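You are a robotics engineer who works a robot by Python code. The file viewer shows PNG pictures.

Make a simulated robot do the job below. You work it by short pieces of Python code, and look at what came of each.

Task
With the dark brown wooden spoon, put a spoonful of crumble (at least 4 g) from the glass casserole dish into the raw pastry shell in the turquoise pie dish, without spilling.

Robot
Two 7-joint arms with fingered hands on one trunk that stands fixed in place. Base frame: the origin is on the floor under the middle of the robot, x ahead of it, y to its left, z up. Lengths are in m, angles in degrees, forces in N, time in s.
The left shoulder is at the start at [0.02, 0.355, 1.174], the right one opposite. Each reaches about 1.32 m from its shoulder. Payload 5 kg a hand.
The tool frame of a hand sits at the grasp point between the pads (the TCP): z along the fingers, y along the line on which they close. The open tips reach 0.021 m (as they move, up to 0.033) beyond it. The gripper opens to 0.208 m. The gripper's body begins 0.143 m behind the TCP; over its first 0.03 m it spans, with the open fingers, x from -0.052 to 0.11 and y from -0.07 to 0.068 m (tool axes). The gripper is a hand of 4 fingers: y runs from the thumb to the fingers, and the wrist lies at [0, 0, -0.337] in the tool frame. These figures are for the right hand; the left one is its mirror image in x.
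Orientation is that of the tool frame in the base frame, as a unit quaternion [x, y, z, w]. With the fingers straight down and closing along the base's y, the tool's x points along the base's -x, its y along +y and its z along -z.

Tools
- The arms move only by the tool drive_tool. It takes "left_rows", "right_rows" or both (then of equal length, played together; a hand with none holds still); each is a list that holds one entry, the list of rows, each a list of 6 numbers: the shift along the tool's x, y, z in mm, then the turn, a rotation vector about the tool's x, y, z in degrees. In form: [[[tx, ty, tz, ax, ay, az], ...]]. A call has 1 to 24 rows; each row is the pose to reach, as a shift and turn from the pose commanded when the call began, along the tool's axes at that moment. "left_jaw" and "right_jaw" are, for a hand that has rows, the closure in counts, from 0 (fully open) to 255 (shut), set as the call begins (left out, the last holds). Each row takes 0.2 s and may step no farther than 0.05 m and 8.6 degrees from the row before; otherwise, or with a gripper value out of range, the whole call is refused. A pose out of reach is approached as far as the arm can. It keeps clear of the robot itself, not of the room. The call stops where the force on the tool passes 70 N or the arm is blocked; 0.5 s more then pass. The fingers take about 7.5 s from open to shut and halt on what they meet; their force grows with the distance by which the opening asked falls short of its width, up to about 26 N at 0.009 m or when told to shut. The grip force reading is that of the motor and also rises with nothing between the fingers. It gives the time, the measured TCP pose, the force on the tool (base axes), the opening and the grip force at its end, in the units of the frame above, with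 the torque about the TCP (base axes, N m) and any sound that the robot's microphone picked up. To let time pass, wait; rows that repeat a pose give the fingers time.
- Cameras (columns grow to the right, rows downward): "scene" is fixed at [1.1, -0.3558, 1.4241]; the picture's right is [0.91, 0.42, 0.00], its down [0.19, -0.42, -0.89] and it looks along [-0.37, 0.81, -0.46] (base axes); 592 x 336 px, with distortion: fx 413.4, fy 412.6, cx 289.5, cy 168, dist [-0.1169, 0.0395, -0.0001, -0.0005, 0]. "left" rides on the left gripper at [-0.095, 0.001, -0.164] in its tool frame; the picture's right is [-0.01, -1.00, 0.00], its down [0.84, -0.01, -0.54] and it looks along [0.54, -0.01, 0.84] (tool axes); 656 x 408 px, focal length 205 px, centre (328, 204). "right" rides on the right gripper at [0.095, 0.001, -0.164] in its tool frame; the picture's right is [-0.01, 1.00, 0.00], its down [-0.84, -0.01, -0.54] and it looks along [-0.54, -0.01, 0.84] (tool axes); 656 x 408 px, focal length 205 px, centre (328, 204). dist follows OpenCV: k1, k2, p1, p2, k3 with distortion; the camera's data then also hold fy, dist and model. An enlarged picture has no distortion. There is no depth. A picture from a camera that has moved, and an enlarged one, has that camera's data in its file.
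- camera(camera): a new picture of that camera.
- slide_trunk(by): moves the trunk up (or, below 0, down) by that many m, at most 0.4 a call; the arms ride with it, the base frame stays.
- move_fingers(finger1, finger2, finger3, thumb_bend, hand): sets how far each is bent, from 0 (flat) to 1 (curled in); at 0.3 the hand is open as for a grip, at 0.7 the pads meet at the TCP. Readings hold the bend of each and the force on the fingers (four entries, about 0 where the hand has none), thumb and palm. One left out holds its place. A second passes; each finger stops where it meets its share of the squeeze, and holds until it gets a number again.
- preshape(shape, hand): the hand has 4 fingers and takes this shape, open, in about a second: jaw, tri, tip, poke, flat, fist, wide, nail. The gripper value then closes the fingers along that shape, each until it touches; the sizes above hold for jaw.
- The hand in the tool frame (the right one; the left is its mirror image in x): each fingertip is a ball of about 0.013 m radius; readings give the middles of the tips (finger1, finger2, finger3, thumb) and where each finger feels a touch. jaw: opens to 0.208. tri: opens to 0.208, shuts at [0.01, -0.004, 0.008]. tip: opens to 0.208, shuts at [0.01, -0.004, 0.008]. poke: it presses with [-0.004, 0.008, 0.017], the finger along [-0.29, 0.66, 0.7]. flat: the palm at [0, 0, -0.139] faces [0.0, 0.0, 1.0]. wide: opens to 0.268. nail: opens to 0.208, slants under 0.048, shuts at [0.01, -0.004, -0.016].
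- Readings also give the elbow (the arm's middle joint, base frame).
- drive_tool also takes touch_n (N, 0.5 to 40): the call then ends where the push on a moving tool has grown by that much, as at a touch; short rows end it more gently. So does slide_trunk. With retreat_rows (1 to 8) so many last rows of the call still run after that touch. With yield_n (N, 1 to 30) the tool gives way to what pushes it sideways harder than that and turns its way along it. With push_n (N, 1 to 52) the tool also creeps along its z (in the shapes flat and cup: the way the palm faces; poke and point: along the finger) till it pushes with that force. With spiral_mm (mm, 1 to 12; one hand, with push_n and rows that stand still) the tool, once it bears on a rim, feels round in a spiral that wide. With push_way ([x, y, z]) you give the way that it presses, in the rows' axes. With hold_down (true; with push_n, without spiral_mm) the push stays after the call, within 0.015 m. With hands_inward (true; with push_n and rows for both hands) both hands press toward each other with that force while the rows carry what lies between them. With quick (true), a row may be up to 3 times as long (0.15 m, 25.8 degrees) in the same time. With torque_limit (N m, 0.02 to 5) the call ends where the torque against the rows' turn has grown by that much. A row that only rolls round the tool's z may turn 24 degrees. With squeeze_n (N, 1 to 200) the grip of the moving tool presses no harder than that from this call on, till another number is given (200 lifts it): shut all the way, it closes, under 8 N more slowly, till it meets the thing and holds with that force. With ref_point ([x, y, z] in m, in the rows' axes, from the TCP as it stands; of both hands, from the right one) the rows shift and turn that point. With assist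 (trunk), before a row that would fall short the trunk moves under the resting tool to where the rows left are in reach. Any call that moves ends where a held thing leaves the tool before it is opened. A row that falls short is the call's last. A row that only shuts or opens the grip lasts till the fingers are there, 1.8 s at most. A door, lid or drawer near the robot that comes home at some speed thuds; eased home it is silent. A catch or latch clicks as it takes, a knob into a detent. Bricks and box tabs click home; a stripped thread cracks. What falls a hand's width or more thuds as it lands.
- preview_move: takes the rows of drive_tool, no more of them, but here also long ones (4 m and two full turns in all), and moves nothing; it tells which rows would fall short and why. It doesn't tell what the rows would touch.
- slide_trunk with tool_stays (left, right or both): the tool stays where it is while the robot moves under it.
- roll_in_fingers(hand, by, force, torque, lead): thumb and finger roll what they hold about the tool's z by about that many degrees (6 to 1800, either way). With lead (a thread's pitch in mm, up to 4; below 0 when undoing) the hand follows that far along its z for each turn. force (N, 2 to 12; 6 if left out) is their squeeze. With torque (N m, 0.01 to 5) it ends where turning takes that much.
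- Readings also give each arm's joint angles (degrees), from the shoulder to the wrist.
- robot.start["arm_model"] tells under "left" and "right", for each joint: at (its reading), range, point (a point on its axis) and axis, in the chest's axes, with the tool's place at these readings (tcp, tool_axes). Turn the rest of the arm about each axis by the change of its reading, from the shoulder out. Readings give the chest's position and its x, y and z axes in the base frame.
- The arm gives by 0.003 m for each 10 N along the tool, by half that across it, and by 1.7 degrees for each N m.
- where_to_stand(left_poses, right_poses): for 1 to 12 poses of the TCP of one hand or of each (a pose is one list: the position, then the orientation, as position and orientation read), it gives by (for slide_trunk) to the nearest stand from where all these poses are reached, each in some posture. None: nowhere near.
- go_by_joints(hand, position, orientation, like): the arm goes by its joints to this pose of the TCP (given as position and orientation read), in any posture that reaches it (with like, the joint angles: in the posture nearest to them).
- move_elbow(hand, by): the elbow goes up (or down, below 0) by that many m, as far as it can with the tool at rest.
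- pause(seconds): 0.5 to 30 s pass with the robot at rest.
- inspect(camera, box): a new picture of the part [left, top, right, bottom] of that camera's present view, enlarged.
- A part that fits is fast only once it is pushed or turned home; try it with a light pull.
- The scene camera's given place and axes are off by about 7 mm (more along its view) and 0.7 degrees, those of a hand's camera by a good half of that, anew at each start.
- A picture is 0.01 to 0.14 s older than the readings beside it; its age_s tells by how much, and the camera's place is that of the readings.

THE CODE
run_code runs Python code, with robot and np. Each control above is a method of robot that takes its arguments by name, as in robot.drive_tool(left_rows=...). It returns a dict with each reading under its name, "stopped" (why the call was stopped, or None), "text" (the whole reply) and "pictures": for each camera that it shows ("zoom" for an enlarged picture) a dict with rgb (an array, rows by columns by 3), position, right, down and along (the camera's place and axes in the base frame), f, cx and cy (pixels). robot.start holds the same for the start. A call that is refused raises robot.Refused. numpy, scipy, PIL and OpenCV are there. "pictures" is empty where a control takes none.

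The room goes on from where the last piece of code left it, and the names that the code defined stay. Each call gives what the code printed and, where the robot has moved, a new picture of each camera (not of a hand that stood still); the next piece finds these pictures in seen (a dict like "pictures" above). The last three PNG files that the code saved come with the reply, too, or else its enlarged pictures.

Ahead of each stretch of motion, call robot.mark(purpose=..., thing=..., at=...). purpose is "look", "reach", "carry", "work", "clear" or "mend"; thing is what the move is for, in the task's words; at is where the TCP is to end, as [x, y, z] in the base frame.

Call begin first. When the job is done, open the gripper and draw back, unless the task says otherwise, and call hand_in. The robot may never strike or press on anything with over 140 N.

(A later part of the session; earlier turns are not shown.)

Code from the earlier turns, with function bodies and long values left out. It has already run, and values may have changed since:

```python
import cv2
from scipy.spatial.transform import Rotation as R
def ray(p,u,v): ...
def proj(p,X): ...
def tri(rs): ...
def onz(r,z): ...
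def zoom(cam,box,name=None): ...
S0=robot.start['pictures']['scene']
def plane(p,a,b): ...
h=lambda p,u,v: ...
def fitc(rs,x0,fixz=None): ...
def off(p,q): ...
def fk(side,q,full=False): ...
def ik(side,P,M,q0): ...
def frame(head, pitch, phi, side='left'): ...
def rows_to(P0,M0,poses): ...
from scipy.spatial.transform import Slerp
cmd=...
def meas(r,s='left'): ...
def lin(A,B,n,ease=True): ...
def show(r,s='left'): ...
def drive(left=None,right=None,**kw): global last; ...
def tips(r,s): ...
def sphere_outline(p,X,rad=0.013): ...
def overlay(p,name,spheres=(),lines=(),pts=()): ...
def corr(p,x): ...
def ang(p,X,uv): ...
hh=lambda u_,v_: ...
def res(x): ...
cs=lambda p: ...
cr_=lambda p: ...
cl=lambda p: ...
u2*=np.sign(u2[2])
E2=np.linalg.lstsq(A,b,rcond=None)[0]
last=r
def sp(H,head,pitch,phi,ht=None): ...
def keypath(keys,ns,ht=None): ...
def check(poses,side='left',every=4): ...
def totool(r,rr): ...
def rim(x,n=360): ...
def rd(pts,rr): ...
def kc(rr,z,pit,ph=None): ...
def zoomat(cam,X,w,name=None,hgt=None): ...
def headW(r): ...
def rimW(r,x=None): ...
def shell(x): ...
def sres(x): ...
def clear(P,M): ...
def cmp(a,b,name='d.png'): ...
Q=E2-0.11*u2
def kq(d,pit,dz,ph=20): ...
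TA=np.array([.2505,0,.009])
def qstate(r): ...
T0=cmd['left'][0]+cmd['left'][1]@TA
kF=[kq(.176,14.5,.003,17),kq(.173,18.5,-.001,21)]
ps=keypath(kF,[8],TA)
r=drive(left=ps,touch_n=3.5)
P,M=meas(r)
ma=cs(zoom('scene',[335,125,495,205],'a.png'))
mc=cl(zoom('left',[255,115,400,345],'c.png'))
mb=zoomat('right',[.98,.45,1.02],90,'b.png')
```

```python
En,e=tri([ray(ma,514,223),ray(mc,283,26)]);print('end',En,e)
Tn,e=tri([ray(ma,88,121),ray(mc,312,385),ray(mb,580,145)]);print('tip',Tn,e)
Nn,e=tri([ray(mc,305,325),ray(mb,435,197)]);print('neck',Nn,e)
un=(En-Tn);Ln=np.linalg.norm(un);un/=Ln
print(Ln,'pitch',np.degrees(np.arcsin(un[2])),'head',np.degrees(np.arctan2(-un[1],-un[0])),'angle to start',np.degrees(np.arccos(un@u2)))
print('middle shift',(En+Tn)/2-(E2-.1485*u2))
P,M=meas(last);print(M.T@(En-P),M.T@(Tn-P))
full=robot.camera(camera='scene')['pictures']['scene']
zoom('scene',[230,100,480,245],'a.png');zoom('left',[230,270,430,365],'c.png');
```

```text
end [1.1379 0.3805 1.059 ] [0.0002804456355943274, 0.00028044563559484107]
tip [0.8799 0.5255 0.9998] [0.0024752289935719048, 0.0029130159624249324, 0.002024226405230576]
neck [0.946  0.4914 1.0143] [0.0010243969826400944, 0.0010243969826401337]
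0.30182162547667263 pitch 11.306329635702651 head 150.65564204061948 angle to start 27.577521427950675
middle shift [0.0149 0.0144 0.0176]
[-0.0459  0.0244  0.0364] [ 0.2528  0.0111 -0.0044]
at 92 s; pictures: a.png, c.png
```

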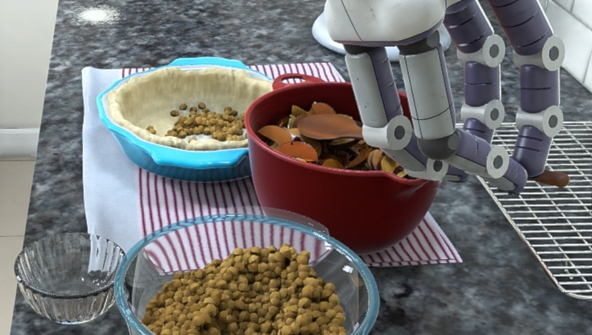

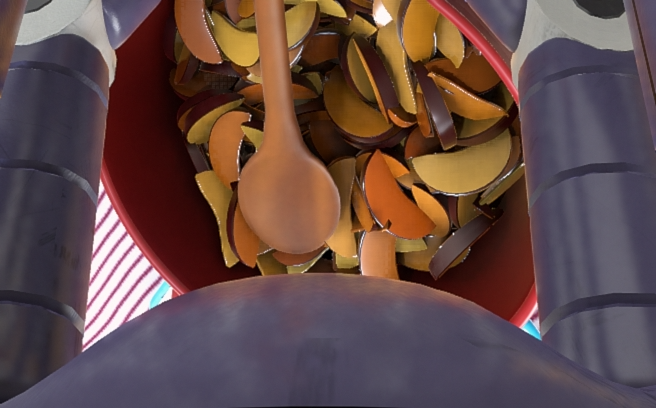

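```python
P0,M0=cmd['left'];Pe=np.array([.84,.42,1.23]);Me=frame(155,8,10);Pb=P0-0.15*M0[:,2]
sl=Slerp([0,1],R.from_matrix([M0,Me]));ps=[]
for i in range(1,25):
    t=i/24;s_=0.5*(1-np.cos(np.pi*t))/2+0.5*np.sin(np.pi*t/2)
    ps.append(((1-s_)**2*P0+2*s_*(1-s_)*Pb+s_*s_*Pe,sl(s_).as_matrix()))
check(ps,every=8)
robot.mark(purpose='clear',thing='dark brown wooden spoon',at=[float(v) for v in Pe])
r=drive(left=ps,left_jaw=0);show(r)
fa=zoomat('left',[.76,.57,.93],190,'a.png',hgt=150);fb=zoomat('left',[.97,.46,1.02],260,'b.png',hgt=220);fc=cs(zoom('scene',[225,110,500,290],'c.png'))
```

```text
7 [1.011 0.376 1.154] [ 115.   22. -106.   50.  -84.   85.  -93.] 0.0 0.0 wr [0.89 0.33 1.47]
15 [0.901 0.4   1.216] [ 122.   29. -105.   62.  -79.   95.  -86.] 0.0 0.0 wr [0.82 0.36 1.54]
23 [0.84 0.42 1.23] [ 125.   35. -104.   70.  -77.   99.  -82.] 0.0 0.0 wr [0.77 0.39 1.56]
max step 0.0166 0.93
t 97.5 stopped None
   position [0.8413, 0.4195, 1.2291]
   orientation [0.208, 0.972, 0.071, 0.089]
   contact_force [0.2, 0.3, 0.0]
   torque [-0.01, 0.04, -0.02]
   gripper_width 0.2079
   grip_force 0.1
   finger forces [0.1, 0.1, 0.0, 0.1, 0.0, 0.1]
   fingertips [[-0.029, 0.117, 0.0096], [0.0295, 0.1157, 0.0079], [0.0286, -0.1158, 0.0078], [-0.0291, -0.1173, 0.0081]]
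   joint angles [124.3, 34.9, -103.1, 70.2, -77.6, 99.6, -81.4]
   elbow [0.3878, 0.6179, 1.4155]
  # left joints allow a turn about the tool's z of: [90.0, -260.0]
  # trunk travel left (down, up): [-0.551, 0.07]
  # chest position: [0.0005, 0.0006, 1.174]
at 99 s; pictures: scene, left, a.png, b.png, c.png
```

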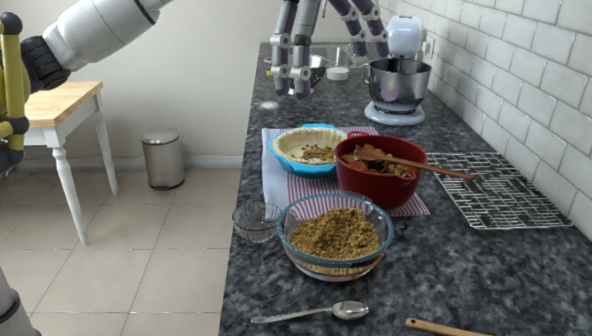

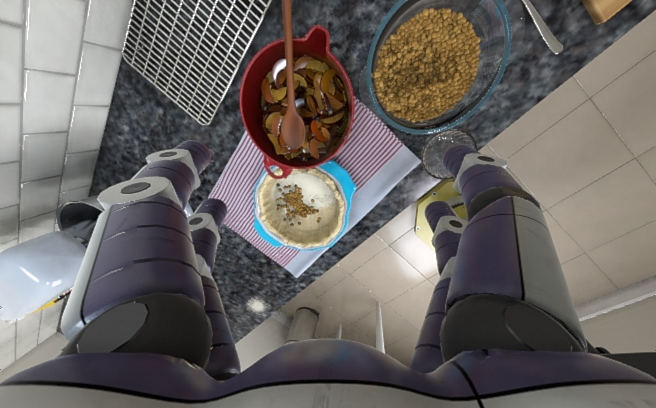

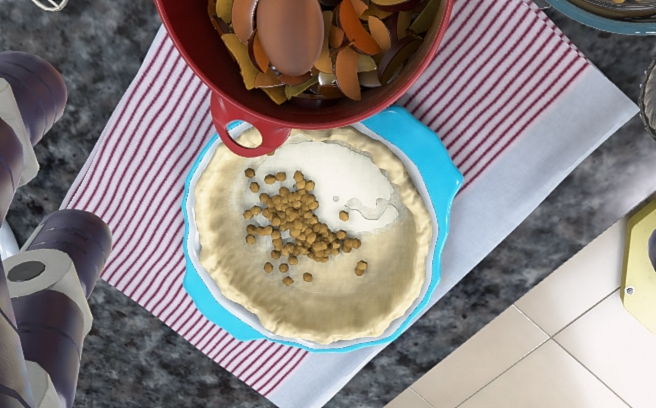

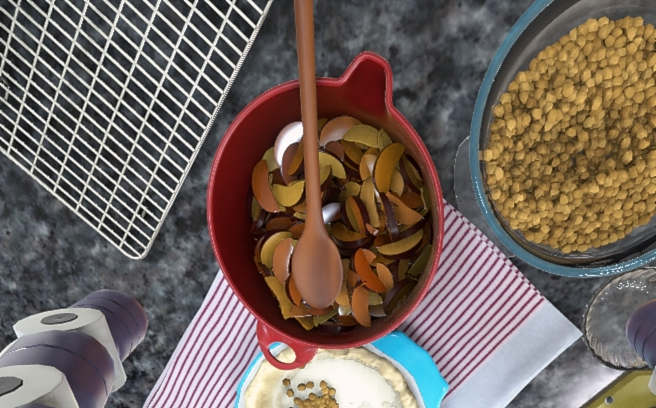

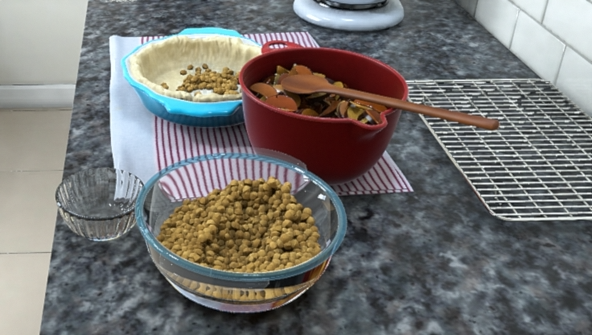

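```python
e0=zoom('scene',[330,125,490,205])
r=robot.pause(seconds=4)
e1=zoom('scene',[330,125,490,205]);cmp(e0,e1,'d1.png')
cmp(S0,robot.camera(camera='scene')['pictures']['scene'],'d2.png')
pz=zoomat('left',[.745,.60,.93],80,'a.png');print('mm per px',((np.array([.745,.6,.93])-pz['position'])@pz['along'])/pz['f']*1000)
```

```text
mm per px 0.3230503817349033
at 103 s; pictures: scene, d1.png, d2.png, a.png
```

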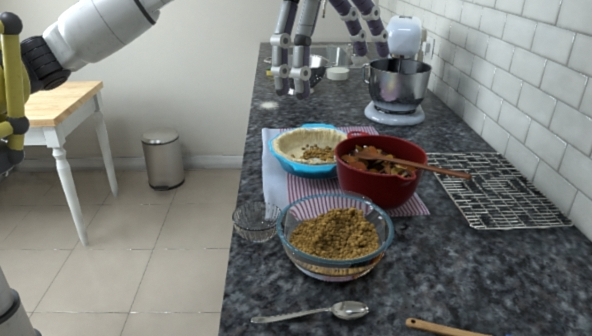

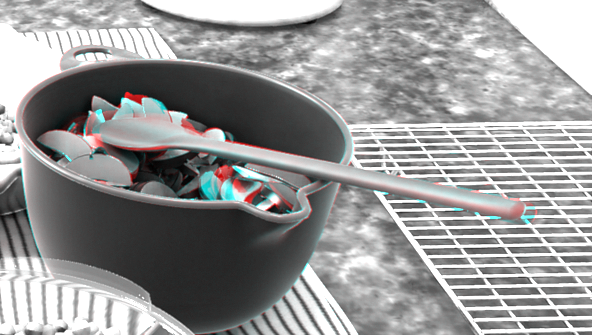

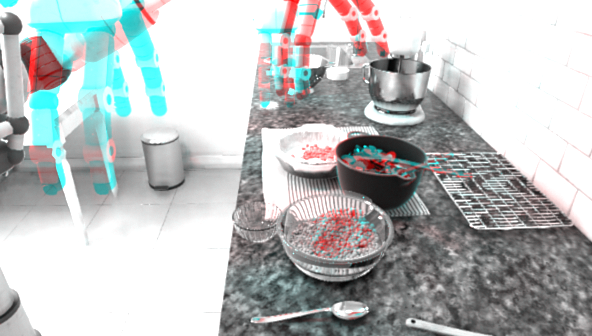

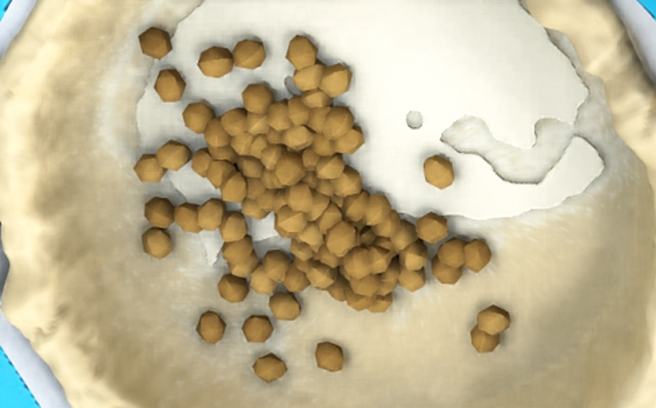

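```python
prev=e1
for i in range(3):
    r=robot.pause(seconds=3);e=zoom('scene',[330,125,490,205]);cmp(prev,e,f'e{i}.png')
    print(r['time'],(np.abs(cv2.GaussianBlur(e['rgb'],(5,5),0).astype(int)-cv2.GaussianBlur(prev['rgb'],(5,5),0)).max(2)>30).sum(),[l for l in r['text'].split('\n') if 'sound' in l or 'heard' in l]);prev=e
```

```text
107.0 2346 []
110.4 1451 []
113.8 2188 []
at 114 s; pictures: scene, e0.png, e1.png, e2.png
```

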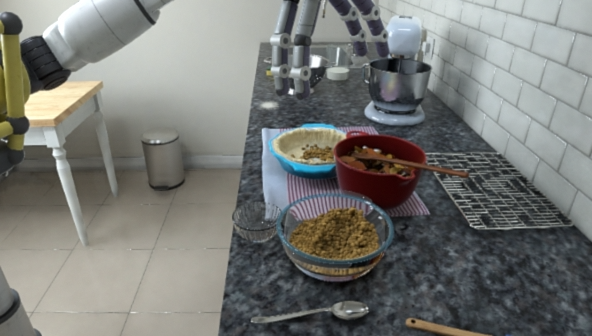

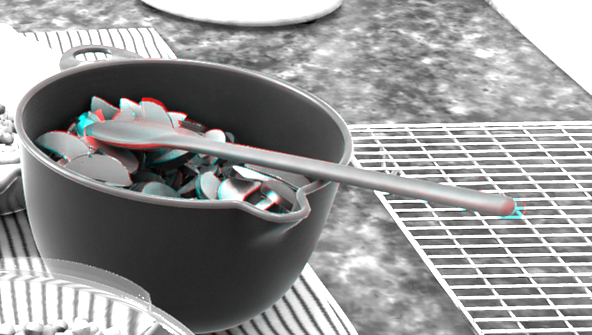

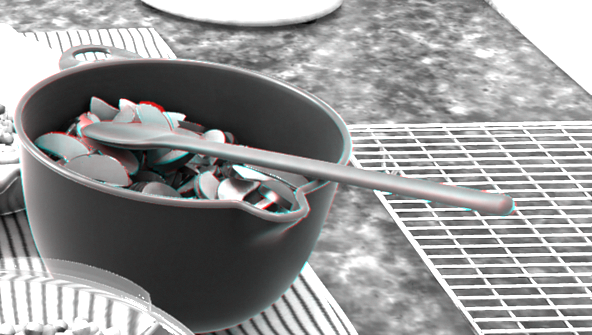

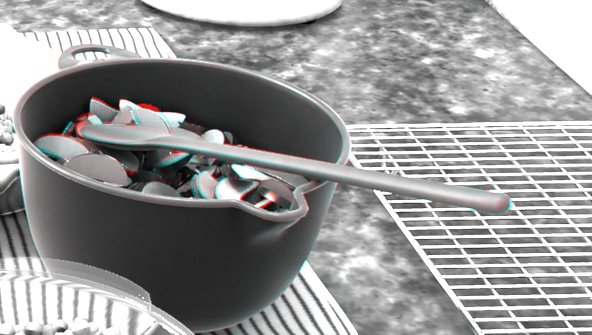

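Request:
hand_in()

```text
Handed in.
```

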